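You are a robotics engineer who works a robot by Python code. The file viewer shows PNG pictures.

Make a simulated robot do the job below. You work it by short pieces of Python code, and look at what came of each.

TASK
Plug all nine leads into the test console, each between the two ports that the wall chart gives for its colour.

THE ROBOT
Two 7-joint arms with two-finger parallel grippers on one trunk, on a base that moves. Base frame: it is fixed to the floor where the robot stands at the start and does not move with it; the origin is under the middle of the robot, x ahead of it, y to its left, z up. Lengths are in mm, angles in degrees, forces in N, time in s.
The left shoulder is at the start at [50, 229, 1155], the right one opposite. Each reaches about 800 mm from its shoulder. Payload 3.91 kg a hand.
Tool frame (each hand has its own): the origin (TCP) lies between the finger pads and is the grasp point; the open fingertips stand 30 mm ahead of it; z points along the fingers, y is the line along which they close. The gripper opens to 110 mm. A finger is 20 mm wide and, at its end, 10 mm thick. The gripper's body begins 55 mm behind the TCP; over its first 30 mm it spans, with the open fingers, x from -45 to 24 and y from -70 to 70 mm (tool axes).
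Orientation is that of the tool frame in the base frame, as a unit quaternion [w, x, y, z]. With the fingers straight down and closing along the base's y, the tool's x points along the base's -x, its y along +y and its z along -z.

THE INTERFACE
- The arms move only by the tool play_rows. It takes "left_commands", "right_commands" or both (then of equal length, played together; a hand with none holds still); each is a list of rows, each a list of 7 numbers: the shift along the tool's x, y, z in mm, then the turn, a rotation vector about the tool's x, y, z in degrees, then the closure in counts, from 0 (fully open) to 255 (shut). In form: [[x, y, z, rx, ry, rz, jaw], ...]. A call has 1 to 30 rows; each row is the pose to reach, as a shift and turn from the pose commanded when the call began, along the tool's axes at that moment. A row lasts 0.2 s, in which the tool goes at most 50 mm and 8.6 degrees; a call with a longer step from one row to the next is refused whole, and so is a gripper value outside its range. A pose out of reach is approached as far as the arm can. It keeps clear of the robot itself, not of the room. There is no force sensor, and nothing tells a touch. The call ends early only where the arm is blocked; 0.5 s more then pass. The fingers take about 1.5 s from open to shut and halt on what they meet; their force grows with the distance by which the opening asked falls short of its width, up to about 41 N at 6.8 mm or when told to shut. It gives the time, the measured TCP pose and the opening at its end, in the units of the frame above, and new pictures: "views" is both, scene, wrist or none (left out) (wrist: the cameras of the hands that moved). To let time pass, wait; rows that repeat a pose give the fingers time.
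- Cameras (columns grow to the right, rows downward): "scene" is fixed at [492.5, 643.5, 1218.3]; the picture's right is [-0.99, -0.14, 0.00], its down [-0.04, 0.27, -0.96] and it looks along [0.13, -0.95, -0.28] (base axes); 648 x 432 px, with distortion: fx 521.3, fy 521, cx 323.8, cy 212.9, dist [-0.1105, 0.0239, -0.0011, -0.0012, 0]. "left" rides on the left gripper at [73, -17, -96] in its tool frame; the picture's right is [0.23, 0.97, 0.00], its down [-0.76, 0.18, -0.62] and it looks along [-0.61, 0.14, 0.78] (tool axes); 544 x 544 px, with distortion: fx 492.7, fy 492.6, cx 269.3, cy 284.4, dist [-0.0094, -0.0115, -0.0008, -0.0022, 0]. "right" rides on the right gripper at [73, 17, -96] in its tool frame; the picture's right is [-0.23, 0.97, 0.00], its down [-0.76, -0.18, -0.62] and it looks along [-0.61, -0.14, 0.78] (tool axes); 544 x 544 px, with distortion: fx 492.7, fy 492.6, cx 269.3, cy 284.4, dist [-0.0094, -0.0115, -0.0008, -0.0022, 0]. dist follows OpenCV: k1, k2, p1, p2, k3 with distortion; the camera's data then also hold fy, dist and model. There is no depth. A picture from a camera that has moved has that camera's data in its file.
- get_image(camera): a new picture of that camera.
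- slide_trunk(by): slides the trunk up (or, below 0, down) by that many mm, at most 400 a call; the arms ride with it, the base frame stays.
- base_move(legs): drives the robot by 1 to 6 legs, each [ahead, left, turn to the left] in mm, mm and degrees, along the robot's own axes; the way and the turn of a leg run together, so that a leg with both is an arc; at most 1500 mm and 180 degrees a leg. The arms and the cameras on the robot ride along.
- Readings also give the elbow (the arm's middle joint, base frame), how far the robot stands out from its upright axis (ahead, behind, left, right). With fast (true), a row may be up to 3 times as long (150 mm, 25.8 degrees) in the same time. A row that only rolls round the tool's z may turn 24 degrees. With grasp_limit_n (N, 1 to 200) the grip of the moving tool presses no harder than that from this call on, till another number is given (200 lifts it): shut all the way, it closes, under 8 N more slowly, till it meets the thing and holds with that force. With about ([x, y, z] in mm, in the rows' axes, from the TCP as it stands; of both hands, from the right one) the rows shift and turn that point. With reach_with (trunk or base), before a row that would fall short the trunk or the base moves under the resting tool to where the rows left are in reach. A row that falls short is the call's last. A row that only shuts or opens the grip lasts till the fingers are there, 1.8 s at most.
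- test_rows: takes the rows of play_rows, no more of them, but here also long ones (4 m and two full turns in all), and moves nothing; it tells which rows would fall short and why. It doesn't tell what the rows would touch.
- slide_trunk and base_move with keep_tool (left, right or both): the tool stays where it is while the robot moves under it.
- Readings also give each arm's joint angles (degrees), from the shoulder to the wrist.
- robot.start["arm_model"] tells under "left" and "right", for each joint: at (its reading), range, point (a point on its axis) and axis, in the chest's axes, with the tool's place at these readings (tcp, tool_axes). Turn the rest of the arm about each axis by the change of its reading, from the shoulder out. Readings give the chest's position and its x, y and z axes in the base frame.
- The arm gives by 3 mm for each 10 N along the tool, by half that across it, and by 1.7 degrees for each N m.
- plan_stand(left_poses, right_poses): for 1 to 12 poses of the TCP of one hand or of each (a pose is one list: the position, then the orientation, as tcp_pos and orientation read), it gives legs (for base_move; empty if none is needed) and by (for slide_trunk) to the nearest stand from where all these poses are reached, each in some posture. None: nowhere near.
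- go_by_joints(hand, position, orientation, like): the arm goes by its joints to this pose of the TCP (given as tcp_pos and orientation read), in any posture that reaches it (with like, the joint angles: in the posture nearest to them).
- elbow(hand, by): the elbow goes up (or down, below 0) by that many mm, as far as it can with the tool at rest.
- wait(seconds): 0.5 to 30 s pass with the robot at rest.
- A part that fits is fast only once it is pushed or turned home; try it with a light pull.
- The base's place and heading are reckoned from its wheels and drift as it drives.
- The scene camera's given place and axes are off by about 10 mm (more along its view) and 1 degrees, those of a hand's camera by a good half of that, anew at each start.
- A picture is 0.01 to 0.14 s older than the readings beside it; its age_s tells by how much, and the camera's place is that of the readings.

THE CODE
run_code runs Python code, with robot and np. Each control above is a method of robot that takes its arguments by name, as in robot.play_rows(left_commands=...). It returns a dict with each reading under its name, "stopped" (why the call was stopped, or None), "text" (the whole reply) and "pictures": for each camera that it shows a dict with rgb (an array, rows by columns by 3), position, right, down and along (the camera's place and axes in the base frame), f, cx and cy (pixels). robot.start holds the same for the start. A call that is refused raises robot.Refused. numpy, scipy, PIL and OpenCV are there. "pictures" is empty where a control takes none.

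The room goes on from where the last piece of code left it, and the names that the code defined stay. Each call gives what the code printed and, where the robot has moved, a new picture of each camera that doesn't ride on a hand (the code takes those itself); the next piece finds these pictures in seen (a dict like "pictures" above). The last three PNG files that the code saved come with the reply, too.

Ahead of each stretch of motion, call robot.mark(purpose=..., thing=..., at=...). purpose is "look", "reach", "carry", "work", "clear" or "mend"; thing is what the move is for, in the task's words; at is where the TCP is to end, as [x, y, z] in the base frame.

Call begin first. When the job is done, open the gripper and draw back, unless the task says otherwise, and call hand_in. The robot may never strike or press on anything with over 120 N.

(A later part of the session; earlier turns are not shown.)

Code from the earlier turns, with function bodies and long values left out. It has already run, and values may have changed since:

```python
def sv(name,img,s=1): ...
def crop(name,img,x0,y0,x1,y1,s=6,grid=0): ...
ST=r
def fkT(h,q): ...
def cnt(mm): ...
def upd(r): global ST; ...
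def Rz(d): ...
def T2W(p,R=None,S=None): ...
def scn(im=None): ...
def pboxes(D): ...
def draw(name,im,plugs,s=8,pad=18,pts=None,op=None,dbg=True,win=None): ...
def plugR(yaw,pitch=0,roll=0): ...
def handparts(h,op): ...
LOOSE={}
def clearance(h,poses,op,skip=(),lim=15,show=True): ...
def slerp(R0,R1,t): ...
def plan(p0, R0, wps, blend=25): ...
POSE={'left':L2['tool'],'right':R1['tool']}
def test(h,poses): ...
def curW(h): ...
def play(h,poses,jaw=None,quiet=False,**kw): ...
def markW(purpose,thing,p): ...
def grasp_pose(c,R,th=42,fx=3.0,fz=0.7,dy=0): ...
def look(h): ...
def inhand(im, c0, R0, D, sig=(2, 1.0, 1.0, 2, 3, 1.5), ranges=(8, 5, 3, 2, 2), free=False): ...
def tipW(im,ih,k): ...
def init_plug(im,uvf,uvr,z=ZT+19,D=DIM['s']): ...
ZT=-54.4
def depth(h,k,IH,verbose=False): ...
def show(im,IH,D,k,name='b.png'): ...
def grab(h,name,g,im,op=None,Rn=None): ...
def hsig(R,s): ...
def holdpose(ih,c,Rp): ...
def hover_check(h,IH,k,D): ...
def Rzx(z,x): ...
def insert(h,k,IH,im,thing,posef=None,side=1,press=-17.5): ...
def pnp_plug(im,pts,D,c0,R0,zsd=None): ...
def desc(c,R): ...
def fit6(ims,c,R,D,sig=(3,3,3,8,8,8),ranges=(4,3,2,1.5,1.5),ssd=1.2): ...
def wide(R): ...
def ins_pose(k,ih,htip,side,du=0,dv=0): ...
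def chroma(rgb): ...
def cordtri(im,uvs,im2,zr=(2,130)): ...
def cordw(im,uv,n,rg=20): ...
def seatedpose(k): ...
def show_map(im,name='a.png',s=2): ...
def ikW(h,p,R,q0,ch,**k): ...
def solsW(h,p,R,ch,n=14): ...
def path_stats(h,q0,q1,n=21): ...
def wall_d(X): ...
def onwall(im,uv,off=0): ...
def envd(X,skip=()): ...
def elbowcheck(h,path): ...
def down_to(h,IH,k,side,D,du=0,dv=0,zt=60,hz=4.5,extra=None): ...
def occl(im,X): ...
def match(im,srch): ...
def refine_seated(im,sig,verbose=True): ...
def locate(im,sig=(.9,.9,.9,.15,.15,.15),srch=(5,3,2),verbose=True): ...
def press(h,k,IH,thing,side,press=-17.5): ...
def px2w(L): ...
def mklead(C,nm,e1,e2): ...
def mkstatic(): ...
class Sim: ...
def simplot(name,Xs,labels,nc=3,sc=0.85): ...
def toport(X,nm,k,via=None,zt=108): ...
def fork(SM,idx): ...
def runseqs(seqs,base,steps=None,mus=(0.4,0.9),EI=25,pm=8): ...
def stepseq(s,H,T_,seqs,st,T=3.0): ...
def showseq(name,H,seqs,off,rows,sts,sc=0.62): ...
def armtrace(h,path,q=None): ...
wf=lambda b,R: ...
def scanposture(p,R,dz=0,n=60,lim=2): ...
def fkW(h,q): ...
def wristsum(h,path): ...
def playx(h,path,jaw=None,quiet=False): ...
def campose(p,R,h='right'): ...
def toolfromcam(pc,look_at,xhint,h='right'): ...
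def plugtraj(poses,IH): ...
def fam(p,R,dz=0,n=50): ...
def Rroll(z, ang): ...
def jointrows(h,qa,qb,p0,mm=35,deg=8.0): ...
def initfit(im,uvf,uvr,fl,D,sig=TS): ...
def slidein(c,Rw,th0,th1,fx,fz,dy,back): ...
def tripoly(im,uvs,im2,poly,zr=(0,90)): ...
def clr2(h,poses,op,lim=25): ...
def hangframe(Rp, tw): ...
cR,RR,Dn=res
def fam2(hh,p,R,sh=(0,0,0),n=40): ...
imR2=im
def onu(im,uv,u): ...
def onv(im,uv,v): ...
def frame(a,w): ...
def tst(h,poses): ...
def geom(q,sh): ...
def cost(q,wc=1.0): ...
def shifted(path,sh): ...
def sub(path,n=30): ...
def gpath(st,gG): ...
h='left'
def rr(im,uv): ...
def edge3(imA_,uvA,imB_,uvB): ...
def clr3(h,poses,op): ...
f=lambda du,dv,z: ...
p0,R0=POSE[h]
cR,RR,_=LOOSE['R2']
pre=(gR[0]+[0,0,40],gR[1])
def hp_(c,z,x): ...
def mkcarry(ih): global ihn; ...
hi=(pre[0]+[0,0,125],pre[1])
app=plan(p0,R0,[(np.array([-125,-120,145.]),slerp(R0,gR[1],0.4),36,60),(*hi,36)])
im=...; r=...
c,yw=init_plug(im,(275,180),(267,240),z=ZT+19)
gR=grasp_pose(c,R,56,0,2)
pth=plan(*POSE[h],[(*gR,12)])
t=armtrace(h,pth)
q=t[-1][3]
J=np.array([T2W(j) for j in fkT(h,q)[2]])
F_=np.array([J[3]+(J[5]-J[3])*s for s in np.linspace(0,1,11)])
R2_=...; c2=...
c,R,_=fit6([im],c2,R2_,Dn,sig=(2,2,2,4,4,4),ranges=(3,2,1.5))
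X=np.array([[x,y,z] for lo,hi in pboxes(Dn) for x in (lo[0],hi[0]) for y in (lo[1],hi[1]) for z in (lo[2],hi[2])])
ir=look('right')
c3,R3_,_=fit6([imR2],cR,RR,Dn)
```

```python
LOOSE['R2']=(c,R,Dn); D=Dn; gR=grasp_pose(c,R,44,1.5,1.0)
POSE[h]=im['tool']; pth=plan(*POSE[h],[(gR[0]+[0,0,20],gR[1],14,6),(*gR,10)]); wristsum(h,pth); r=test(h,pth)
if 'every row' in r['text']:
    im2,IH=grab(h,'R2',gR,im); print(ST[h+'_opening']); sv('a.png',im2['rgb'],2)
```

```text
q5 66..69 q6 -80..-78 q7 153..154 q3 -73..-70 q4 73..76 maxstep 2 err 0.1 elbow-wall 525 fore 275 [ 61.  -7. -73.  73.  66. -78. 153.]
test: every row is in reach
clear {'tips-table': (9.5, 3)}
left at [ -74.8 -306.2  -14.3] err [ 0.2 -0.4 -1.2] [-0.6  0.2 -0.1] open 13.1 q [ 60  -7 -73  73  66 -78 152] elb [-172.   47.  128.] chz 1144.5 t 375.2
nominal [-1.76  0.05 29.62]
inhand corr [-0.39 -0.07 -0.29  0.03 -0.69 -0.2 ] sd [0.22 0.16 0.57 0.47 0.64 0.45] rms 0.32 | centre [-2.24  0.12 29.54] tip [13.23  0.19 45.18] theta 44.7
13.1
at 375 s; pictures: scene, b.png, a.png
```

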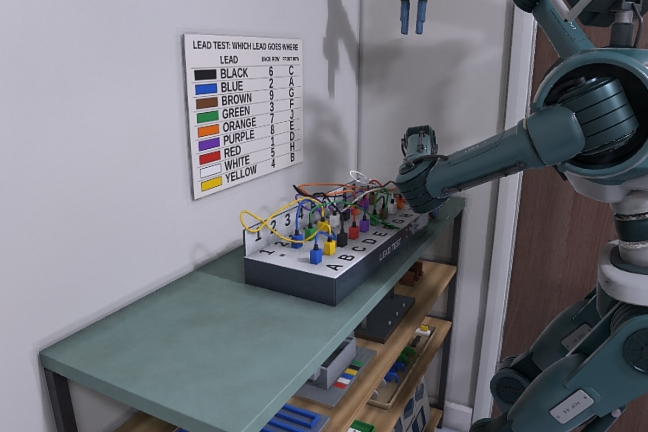

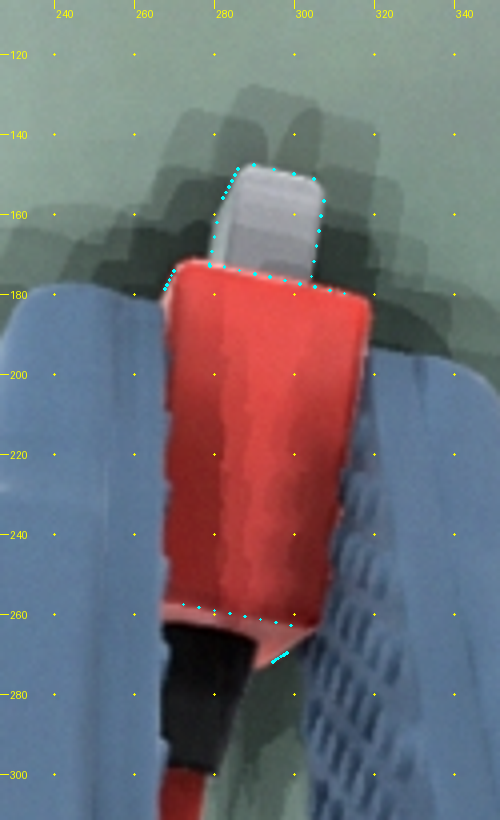

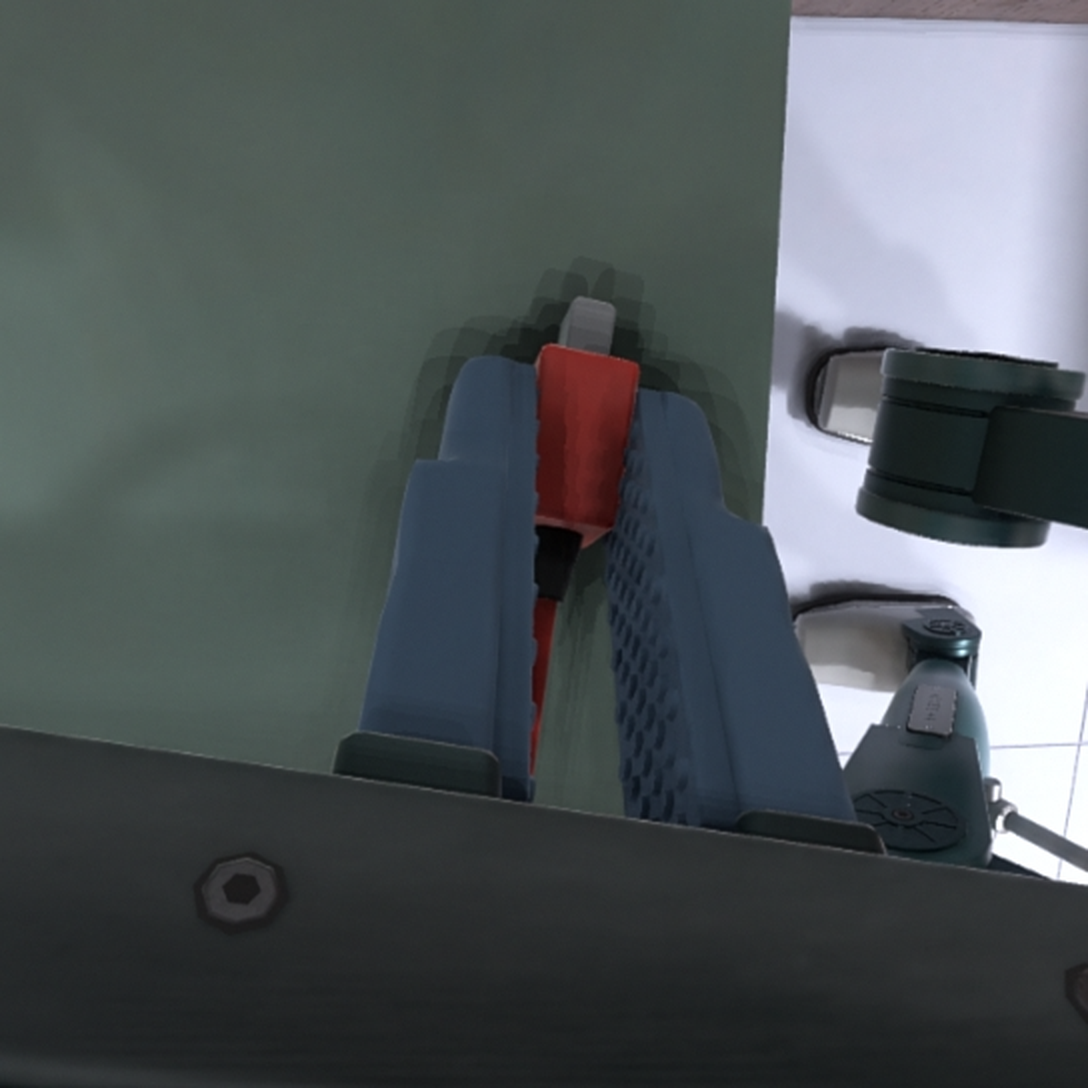

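```python
LOOSE.pop('R2'); k='1'; POSE[h]=curW(h); p0,R0=POSE[h]; ihn=IH
w1=[(p0+[-8,6,45],R0,22,25),(*hp_((-103,-250,112),(-0.04,-0.36,-0.93),(-0.6,-0.8,0.3)),30,55),(*hp_((-95,-130,180),(0.08,-0.33,-0.94),(-1,-0.12,0)),30,55),(*hp_((-55,-5,180),(0.14,-0.42,-0.9),(-0.75,0.62,-0.3)),28)]
w2=[(*hp_((-5,100,140),(0.08,-0.6,-0.8),(-0.3,0.7,-0.6)),22,30),(*ins_pose('1',IH,50,1),18,20),(*ins_pose('1',IH,-17,1),15)]
path=plan(p0,R0,w1); full=path+plan(*path[-1],w2); print(len(path),len(full))
clearance(h,full[1:-2],13,lim=40); wristsum(h,full); r=test(h,path); print(tst(h,sub(full)))
print([x[2].tolist() for x in armtrace(h,full)][::4])
if 'every row' in r['text']:
    markW('carry','red lead, to port 1',ins_pose('1',IH,4,1)[0])
    playx(h,path); im=look(h); locate(im); show_map(im); s_=scn(); crop('b.png',np.clip(s_['rgb']*1.3,0,255).astype(np.uint8),230,70,470,310,5)
    ir=look('right'); crop('c.png',np.clip(ir['rgb']*1.4,0,255).astype(np.uint8),190,30,440,330,4)
```

```text
18 36
clear {'tips-console': (25.0, 32), 'fing-plate': (30.5, 32), 'tips-plate': (35.5, 32), 'tips-s2': (36.3, 32)}
q5 67..105 q6 -101..-81 q7 -88..155 q3 -71..-35 q4 59..114 maxstep 13 err 0.0 elbow-wall 529 fore 278 [ 51.  48. -37.  59. 103. -95. -88.]
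test: every row is in reach
every row is in reach
[[-167.0, 50.0, 131.0], [-145.0, 86.0, 174.0], [-139.0, 146.0, 212.0], [-157.0, 217.0, 223.0], [-201.0, 289.0, 211.0], [-250.0, 333.0, 192.0], [-273.0, 346.0, 180.0], [-272.0, 342.0, 171.0], [-262.0, 330.0, 161.0]]
left at [-62.5   8.5 208. ] err [-1.7 -0.1  2.3] [ 0.4 -0.2  0. ] open 12.7 q [ 75  45 -49 114  94 -96  25] elb [-218.  310.  219.] chz 1146.7 t 379.3
locate [-0.07 -0.18  0.11 -0.02  0.01 -0.01] sd [0.57 0.7  0.75 0.11 0.13 0.13] gH:0.1 gJ:0.0
 +seated ['E', '4', '6', 'G', 'H', '5', 'F'] [ 0.15  0.26  0.62  0.    0.09 -0.03] sd [0.49 0.38 0.41]
at 379 s; pictures: scene, a.png, b.png, c.png
```

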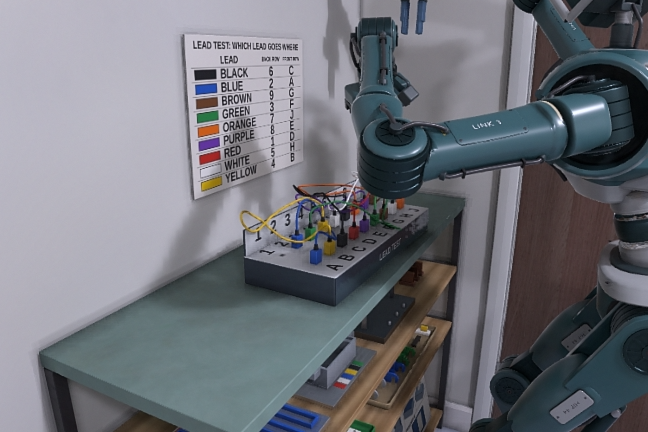

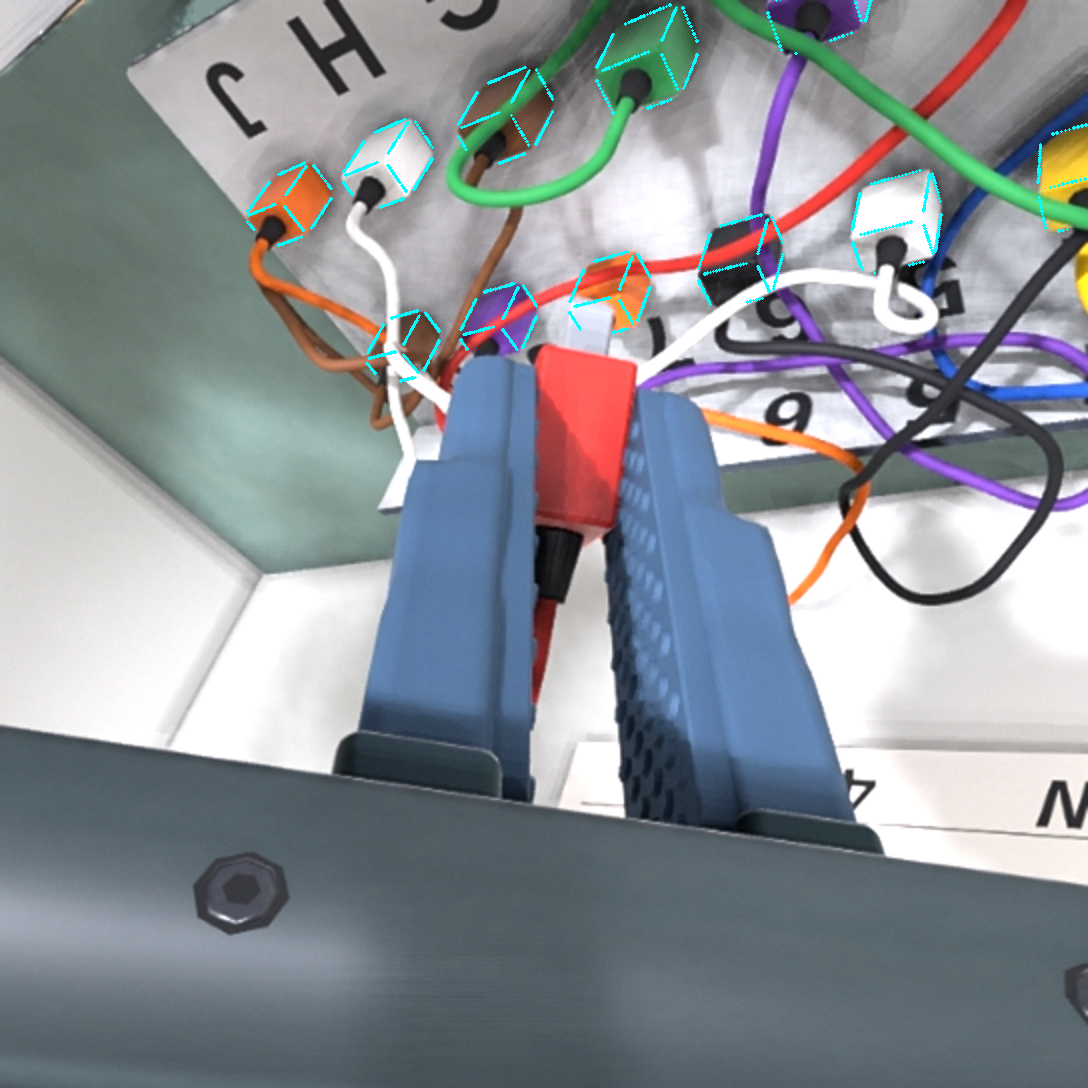

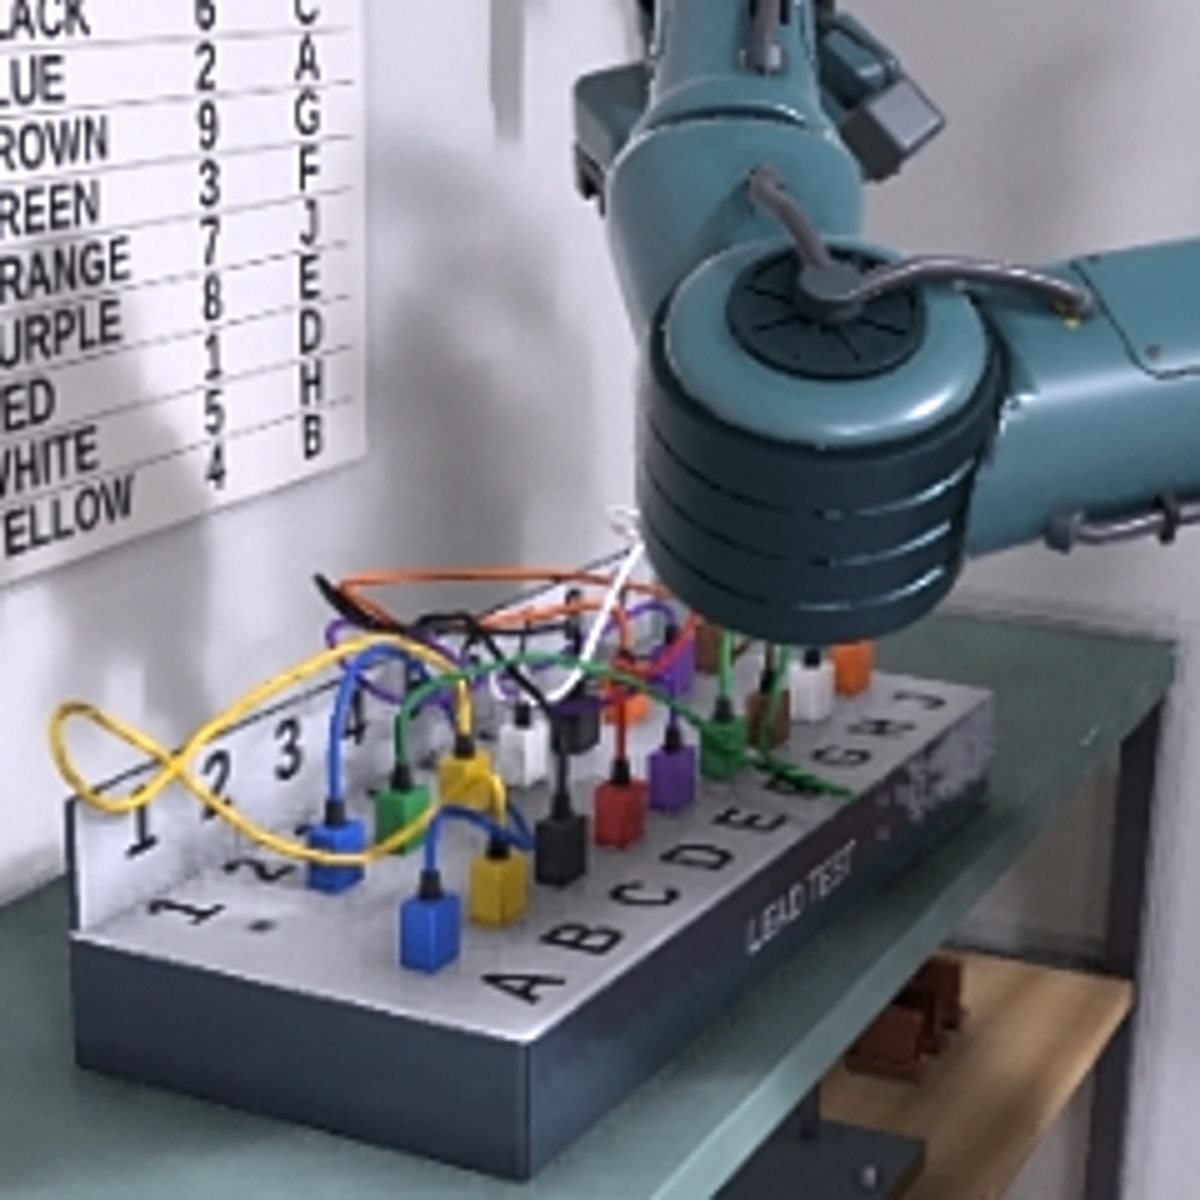

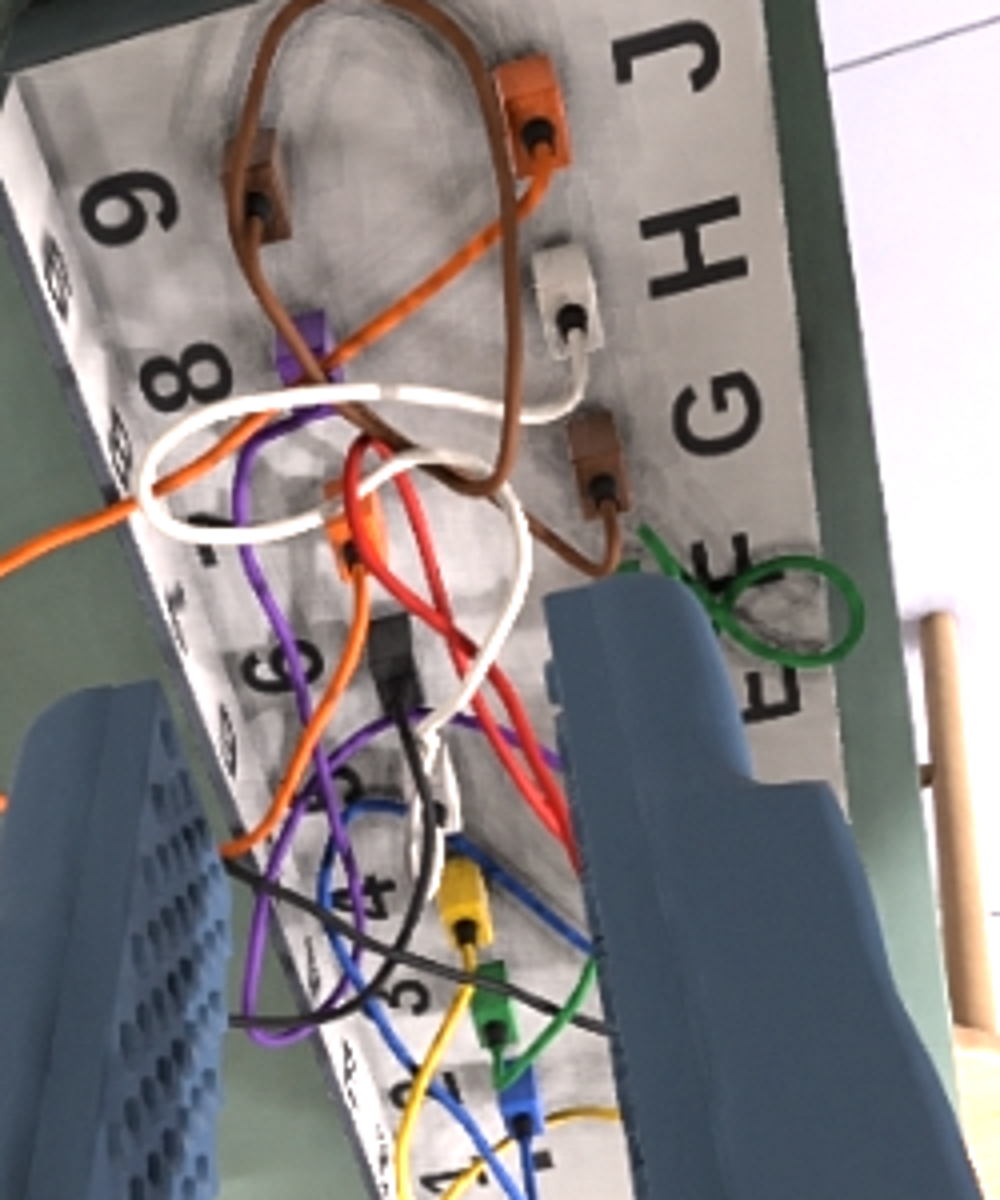

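```python
POSE[h]=im['tool']
w2=[(*hp_((0,110,132),(0.07,-0.6,-0.8),(-0.27,0.72,-0.6)),18)]
path=plan(*POSE[h],w2); r=test(h,path); print(len(path))
def views():
    global im,s_,ir
    im=look(h); locate(im); show_map(im); s_=scn(); crop('b.png',np.clip(s_['rgb']*1.3,0,255).astype(np.uint8),210,110,450,310,5)
    ir=look('right'); crop('c.png',np.clip(ir['rgb']*1.4,0,255).astype(np.uint8),190,30,440,390,3)
if 'every row' in r['text']:
    playx(h,path); views()
```

```text
test: every row is in reach
9
left at [ -2.9 127.7 154.4] err [-0.1 -1.6  0.1] [-0.1 -0.1  0.1] open 12.7 q [ 60  55 -40  93 104 -91 -39] elb [-271.  352.  192.] chz 1146.7 t 381.5
locate [ 0.48  0.51  0.08  0.06 -0.04  0.04] sd [0.49 0.5  0.54 0.09 0.12 0.08] gE:0.3 gG:0.1 gH:0.0 gJ:0.1 g3:0.5 g4:0.4 g5:0.3
 +seated ['E', '3', '4', 'D', '5', 'F'] [0.67 0.86 0.42 0.1  0.04 0.04] sd [0.39 0.36 0.44]
at 381 s; pictures: scene, a.png, b.png, c.png
```

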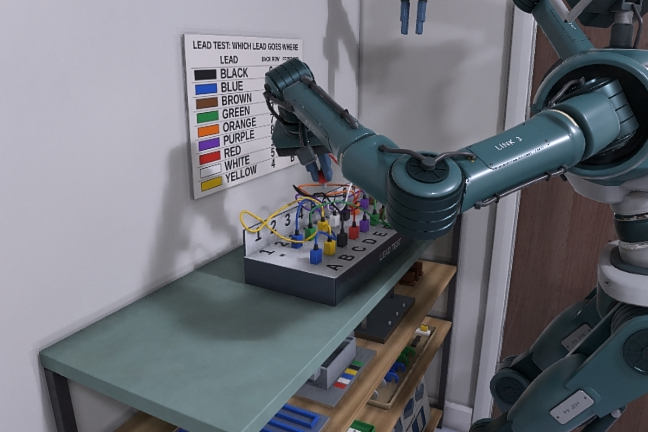

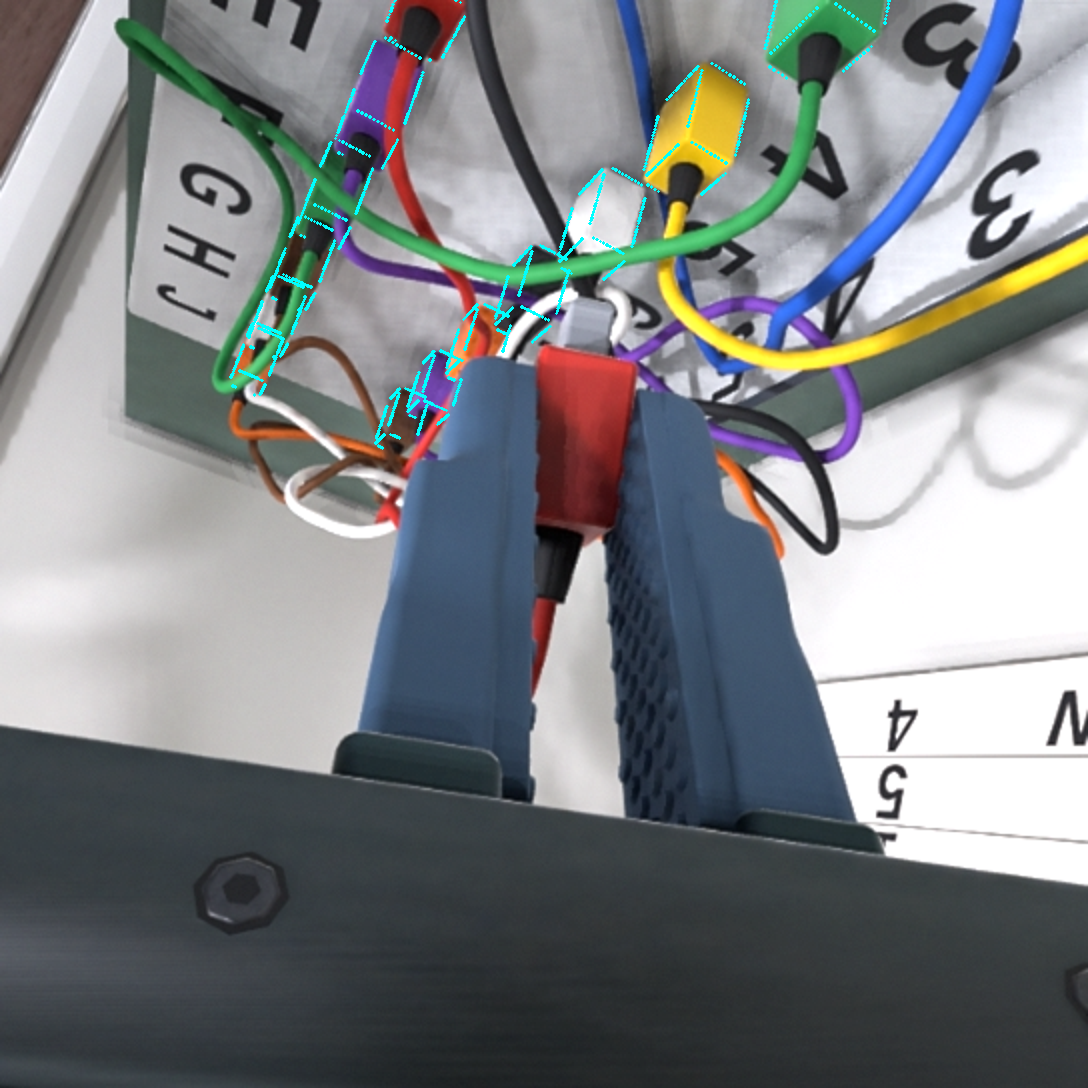

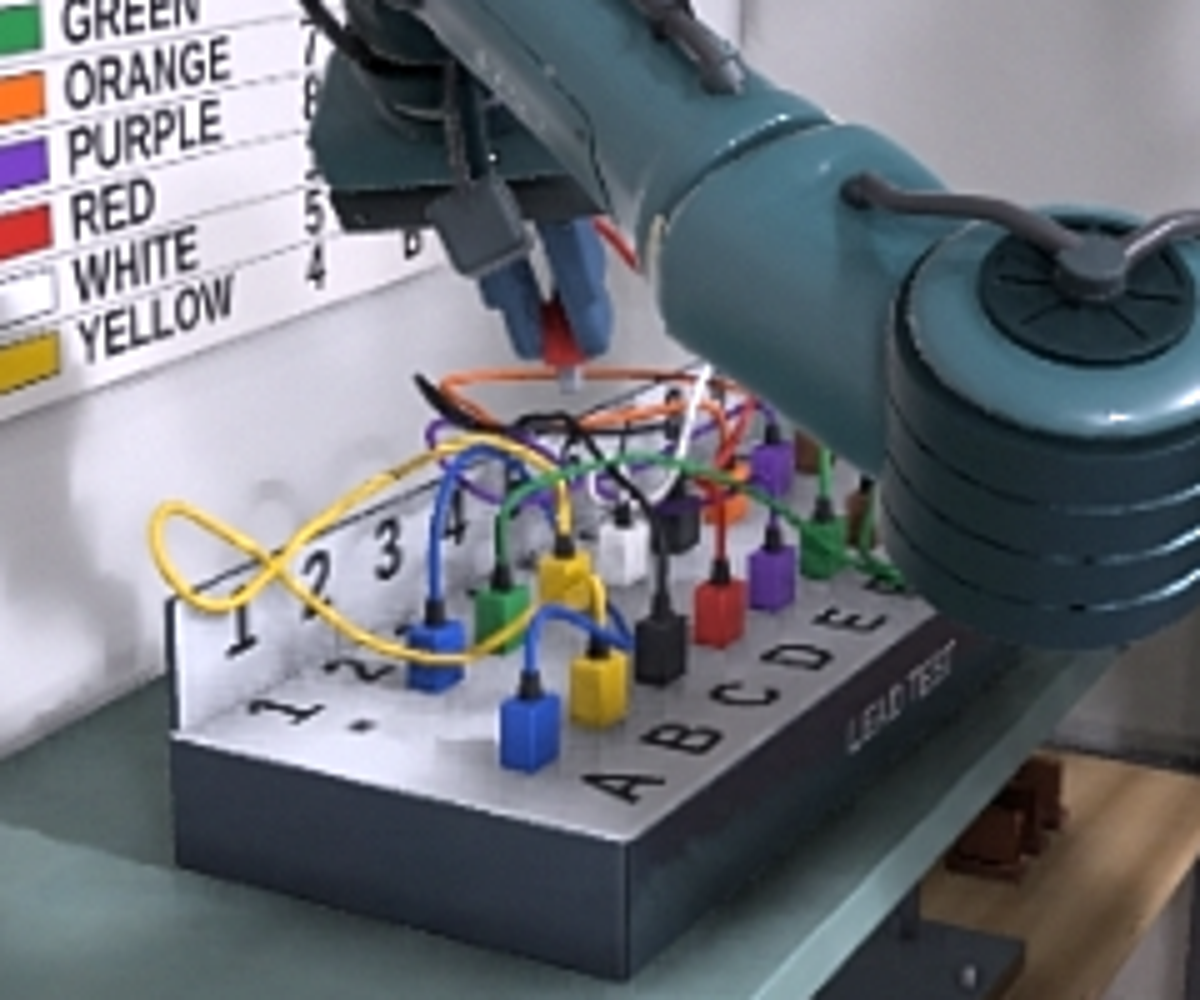

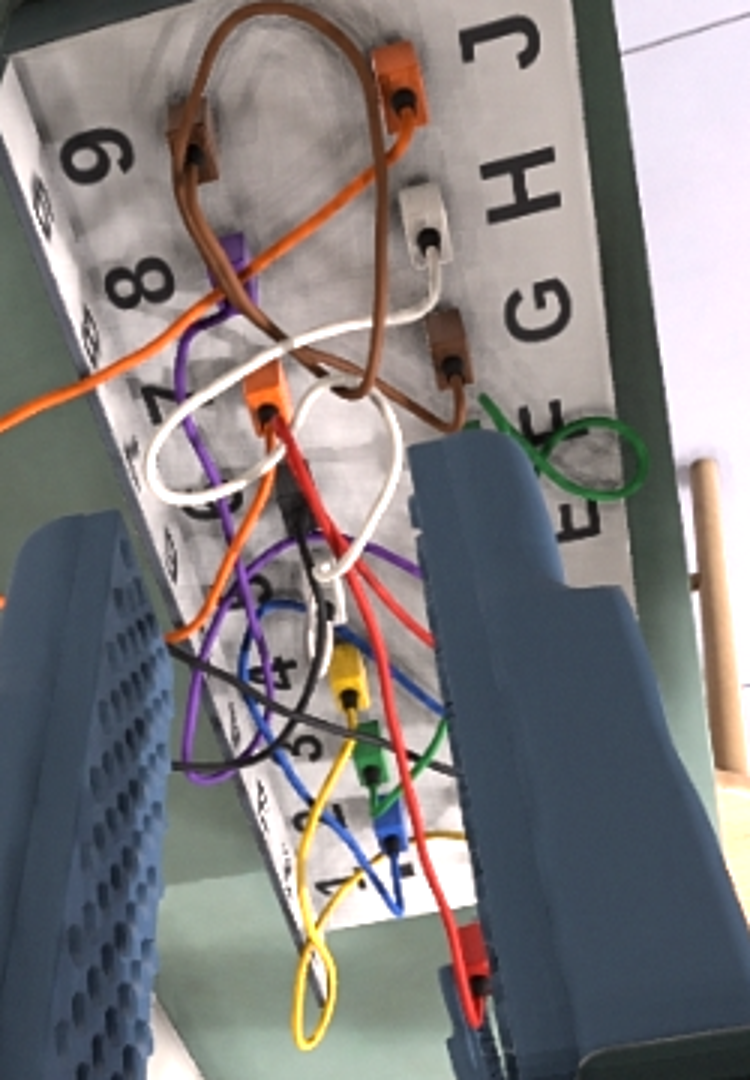

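```python
locate(ir)
poly=[(210+x/5,110+y/5) for x,y in [(330,510),(270,560),(225,605),(190,595),(155,535),(165,510),(205,517),(270,570),(340,635),(430,660),(500,640)]]
tripoly(ir,[(291.7,378.3),(289.3,360),(301.7,360),(296,343),(306,324),(320,313),(338,308)],s_,poly,zr=(0,120))
POSE[h]=im['tool']; f=lambda du,dv,z: ins_pose(k,IH,z,1,du,dv)
pe,Re=f(-2,3,42)
path=plan(*POSE[h],[(*hp_((22,178,108),slerp(POSE[h][1],Re,0.8)[:,2],slerp(POSE[h][1],Re,0.8)[:,0]),16,25),(pe,Re,14)])
r=test(h,path); clearance(h,path,13,lim=40); print(len(path))
hp=handparts(h,13); pi_,Ri_=f(0,0,-10); print({n:(np.round((pi_+X@Ri_.T).min(0)),np.round((pi_+X@Ri_.T).max(0))) for n,X in hp.items()})
if 'every row' in r['text']:
    playx(h,path); views(); print(tipW(im,IH,k))
```

```text
locate [-0.38  0.01  0.63  0.09  0.07  0.02] sd [0.7  0.61 0.68 0.08 0.09 0.07] gE:0.2 gG:0.0 gH:0.0 gJ:0.1 g1:0.2 p1:0.2 g2:0.2 g8:0.1 g9:0.1
(291.7, 378.3) [[98, 224, 80]]
(289.3, 360) [[98, 215, 52], [94, 197, 66]]
(301.7, 360) [[81, 224, 49], [77, 205, 63]]
(296, 343) [[80, 183, 47], [78, 173, 56], [78, 171, 57], [78, 170, 58], [78, 169, 59]]
(306, 324) [[61, 171, 24]]
(320, 313) [[37, 162, 16]]
(338, 308) [[9, 153, 21], [9, 152, 22]]
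test: every row is in reach
clear {'tips-plate': (37.9, 8), 'fing-plate': (39.3, 8)}
9
{'tips': (array([ 18., 191.,   3.]), array([ 52., 222.,  35.])), 'fing': (array([ 13., 208.,  20.]), array([ 57., 265.,  78.])), 'body': (array([-16., 228.,  53.]), array([ 86., 308., 131.])), 'cam': (array([ -6., 332.,  29.]), array([ 38., 374.,  72.])), 'wrist': (array([-17., 267.,  81.]), array([ 87., 403., 217.]))}
left at [ 32.8 221.4  82.2] err [-0.3 -0.5 -1.2] [0.1 0.2 0.2] open 12.7 q [ 57  52 -40  64 107 -97 -82] elb [-264.  337.  173.] chz 1146.8 t 383.9
locate [-0.84  0.6  -0.15 -0.05 -0.02 -0.06] sd [0.25 0.36 0.29 0.12 0.1  0.1 ] gB:0.3 gC:0.1 g1:0.6 p1:0.9 g2:0.4 g3:0.4
 +seated ['B', 'A', '3', '2', 'C', 'D'] [-1.01  1.01  0.03 -0.08 -0.05  0.  ] sd [0.21 0.28 0.22]
[-3.65  3.12 40.65]
at 384 s; pictures: scene, a.png, b.png, c.png
```

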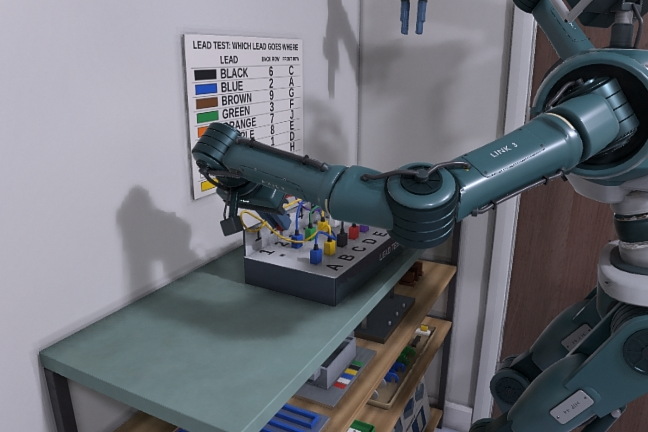

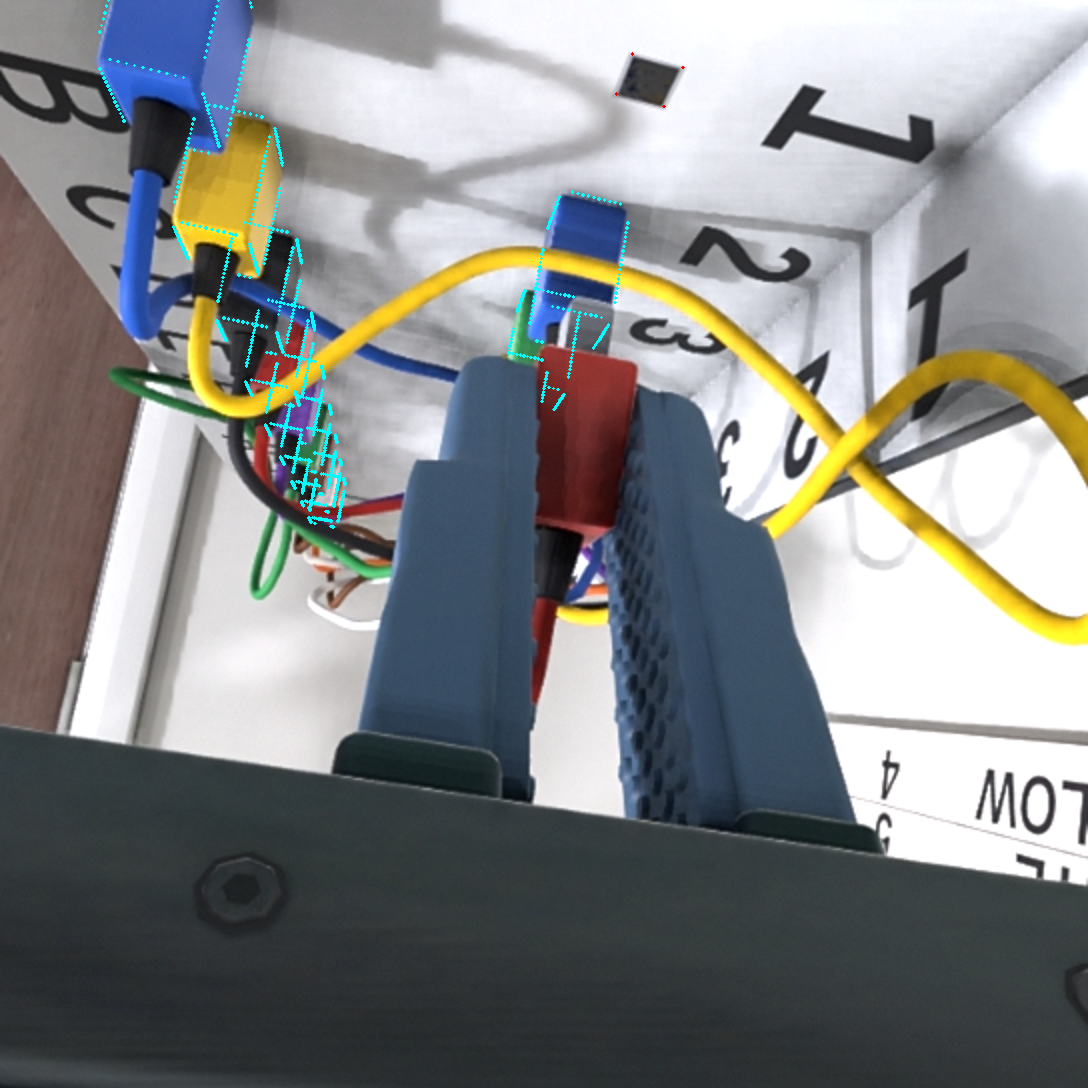

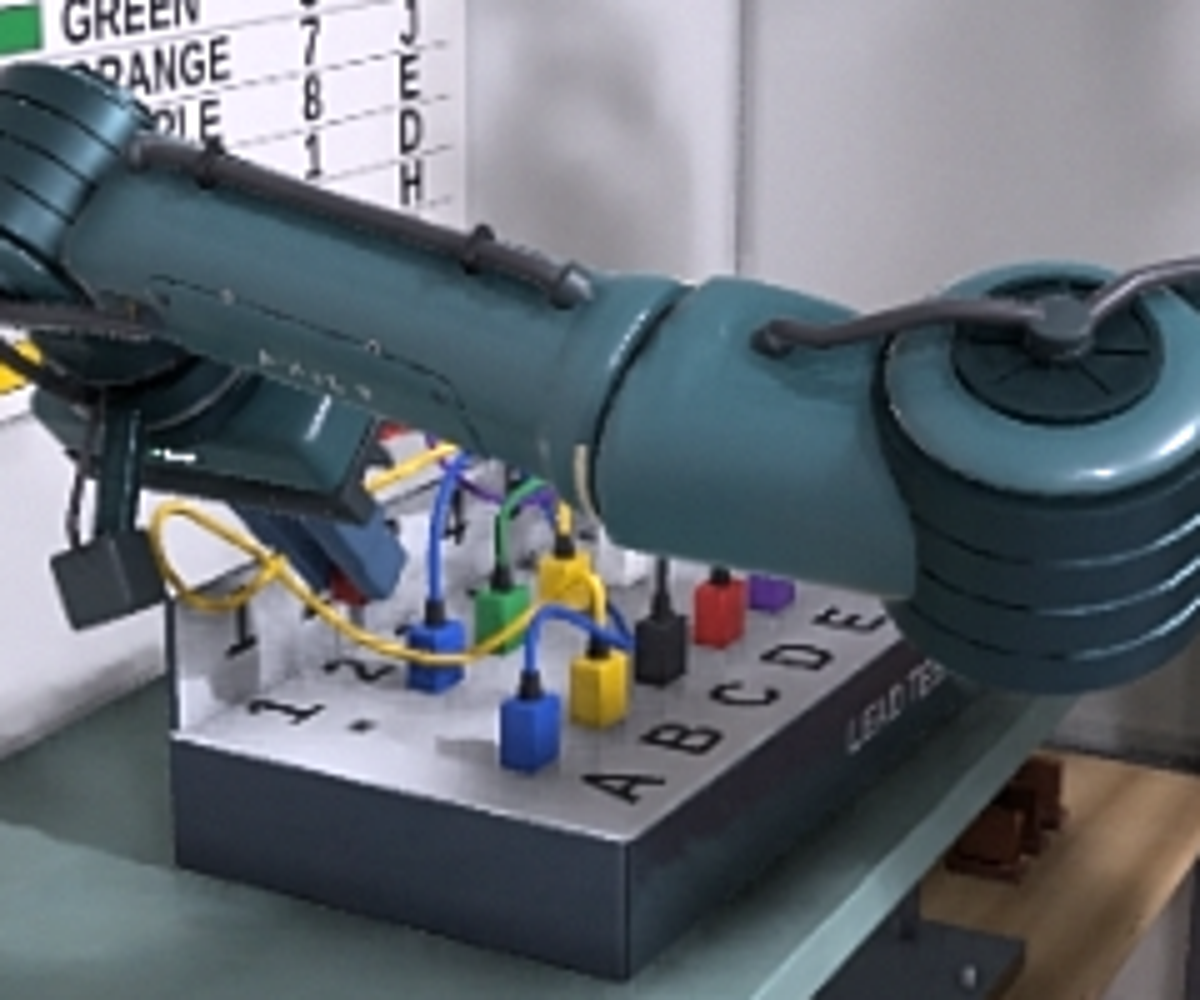

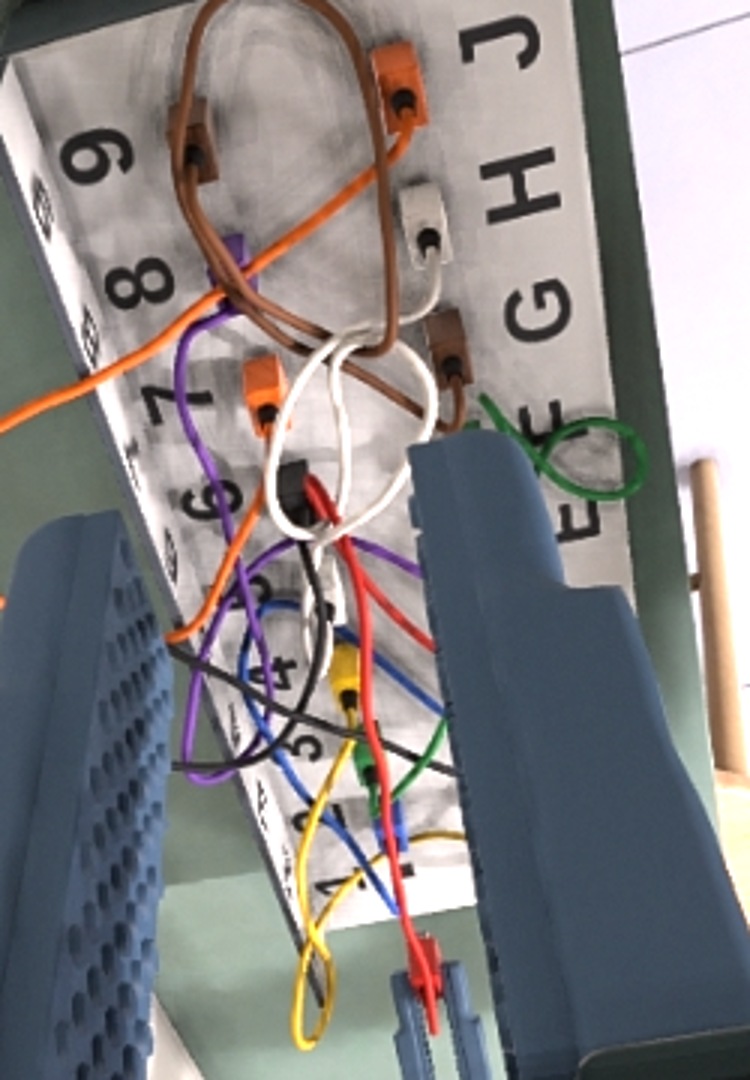

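```python
ih=inhand(im,*IH,D,sig=hsig(IH[1],(2,.3,1,.5,2,.7)),ranges=(4,3,2,2)); IH=(0.4*IH[0]+0.6*ih[0],slerp(IH[1],ih[1],0.6))
POSE[h]=im['tool']; f=lambda du,dv,z: ins_pose(k,IH,z,1,du,dv)
path=plan(*POSE[h],[(*f(0,0,14),14,6),(*f(0,0,4.5),8)]); r=test(h,path+[f(0,0,-17)])
if 'every row' in r['text']:
    playx(h,path); im,ih=hover_check(h,IH,k,D); show_map(im)
```

```text
inhand corr [-0.05  0.01 -0.12  0.02 -0.14  0.46] sd [0.23 0.18 0.58 0.47 0.72 0.46] rms 0.35 | centre [-2.36  0.11 29.59] tip [13.15  0.   45.2 ] theta 44.8
test: every row is in reach
left at [ 36.7 217.7  48. ] err [ 1.7 -1.3  2.1] [-0.1  0.  -0.2] open 12.7 q [ 54  50 -40  61 106 -95 -86] elb [-263.  331.  162.] chz 1146.8 t 385.8
locate [-0.46  0.39 -0.72 -0.   -0.   -0.  ] sd [0.24 0.8  0.41 0.15 0.15 0.15] p1:0.2 g2:1.5
 +seated ['B', 'A', '2', 'C', 'D'] [-0.82  1.2  -0.24  0.27 -0.1   0.08] sd [0.19 0.43 0.24]
inhand corr [ 0.01  0.02 -0.37 -0.01  0.15  0.11] sd [0.23 0.17 0.59 0.48 0.68 0.47] rms 0.28 | centre [-2.57  0.09 29.84] tip [12.89  0.02 45.5 ] theta 44.6
tip [0.99 0.14 6.36] refit [ 0.93 -0.29  6.34]
at 386 s; pictures: scene, b.png, a.png
```

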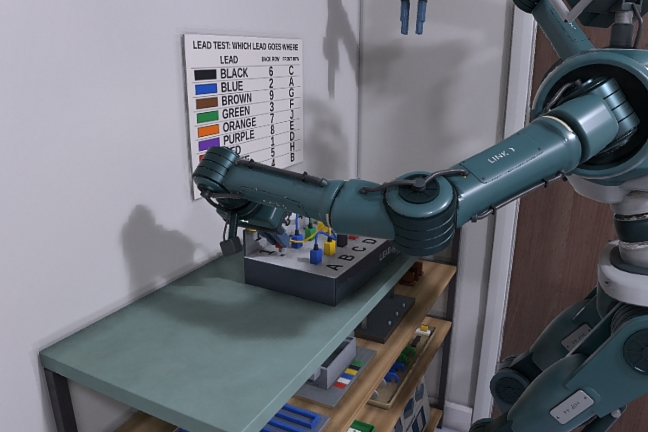

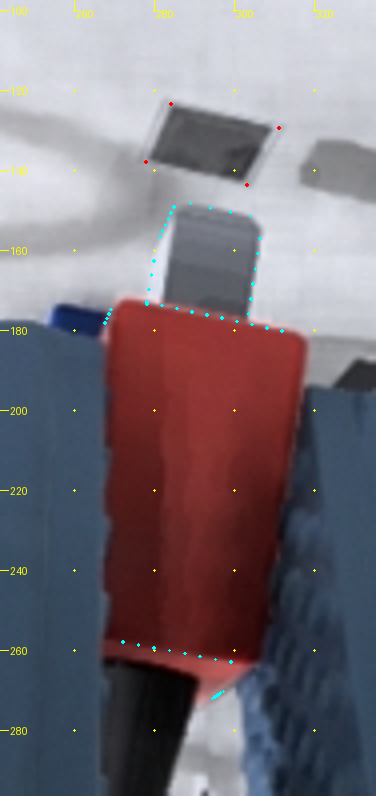

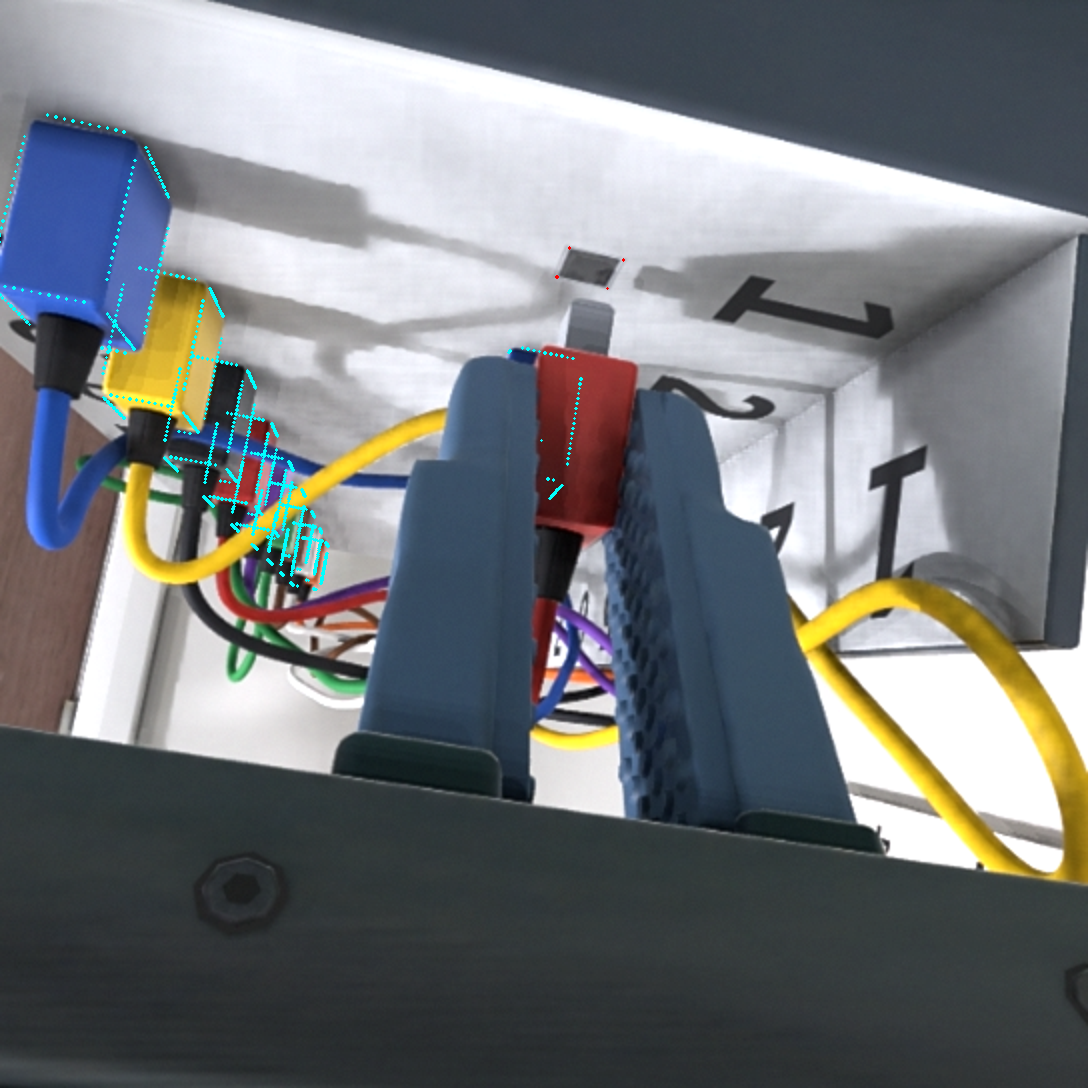

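```python
IH=(0.35*IH[0]+0.65*ih[0],slerp(IH[1],ih[1],0.65)); POSE[h]=im['tool']; f=lambda du,dv,z: ins_pose(k,IH,z,1,du,dv)
markW('work','red lead, into port 1',f(0,0,-10)[0])
play(h,[f(-0.2,0,3.5),f(-0.2,0,1.8)],quiet=True); im,t=depth(h,k,IH)
if abs(t[0])<0.6 and abs(t[1])<0.9:
    ok,im=insert(h,k,IH,im,'red lead',side=1)
show(im,IH,D,k); show_map(im)
```

```text
no console features
  tip [-0.57  0.48 -0.01] cmd [-0.2  0.   1.8] nfeat 0 open 12.7
no console features
  tip [ 0.18 -0.14 -1.88] cmd [-0. -0. -5.] nfeat 0 open 12.7
NOT ENTERED
at 387 s; pictures: scene, b.png, a.png
```

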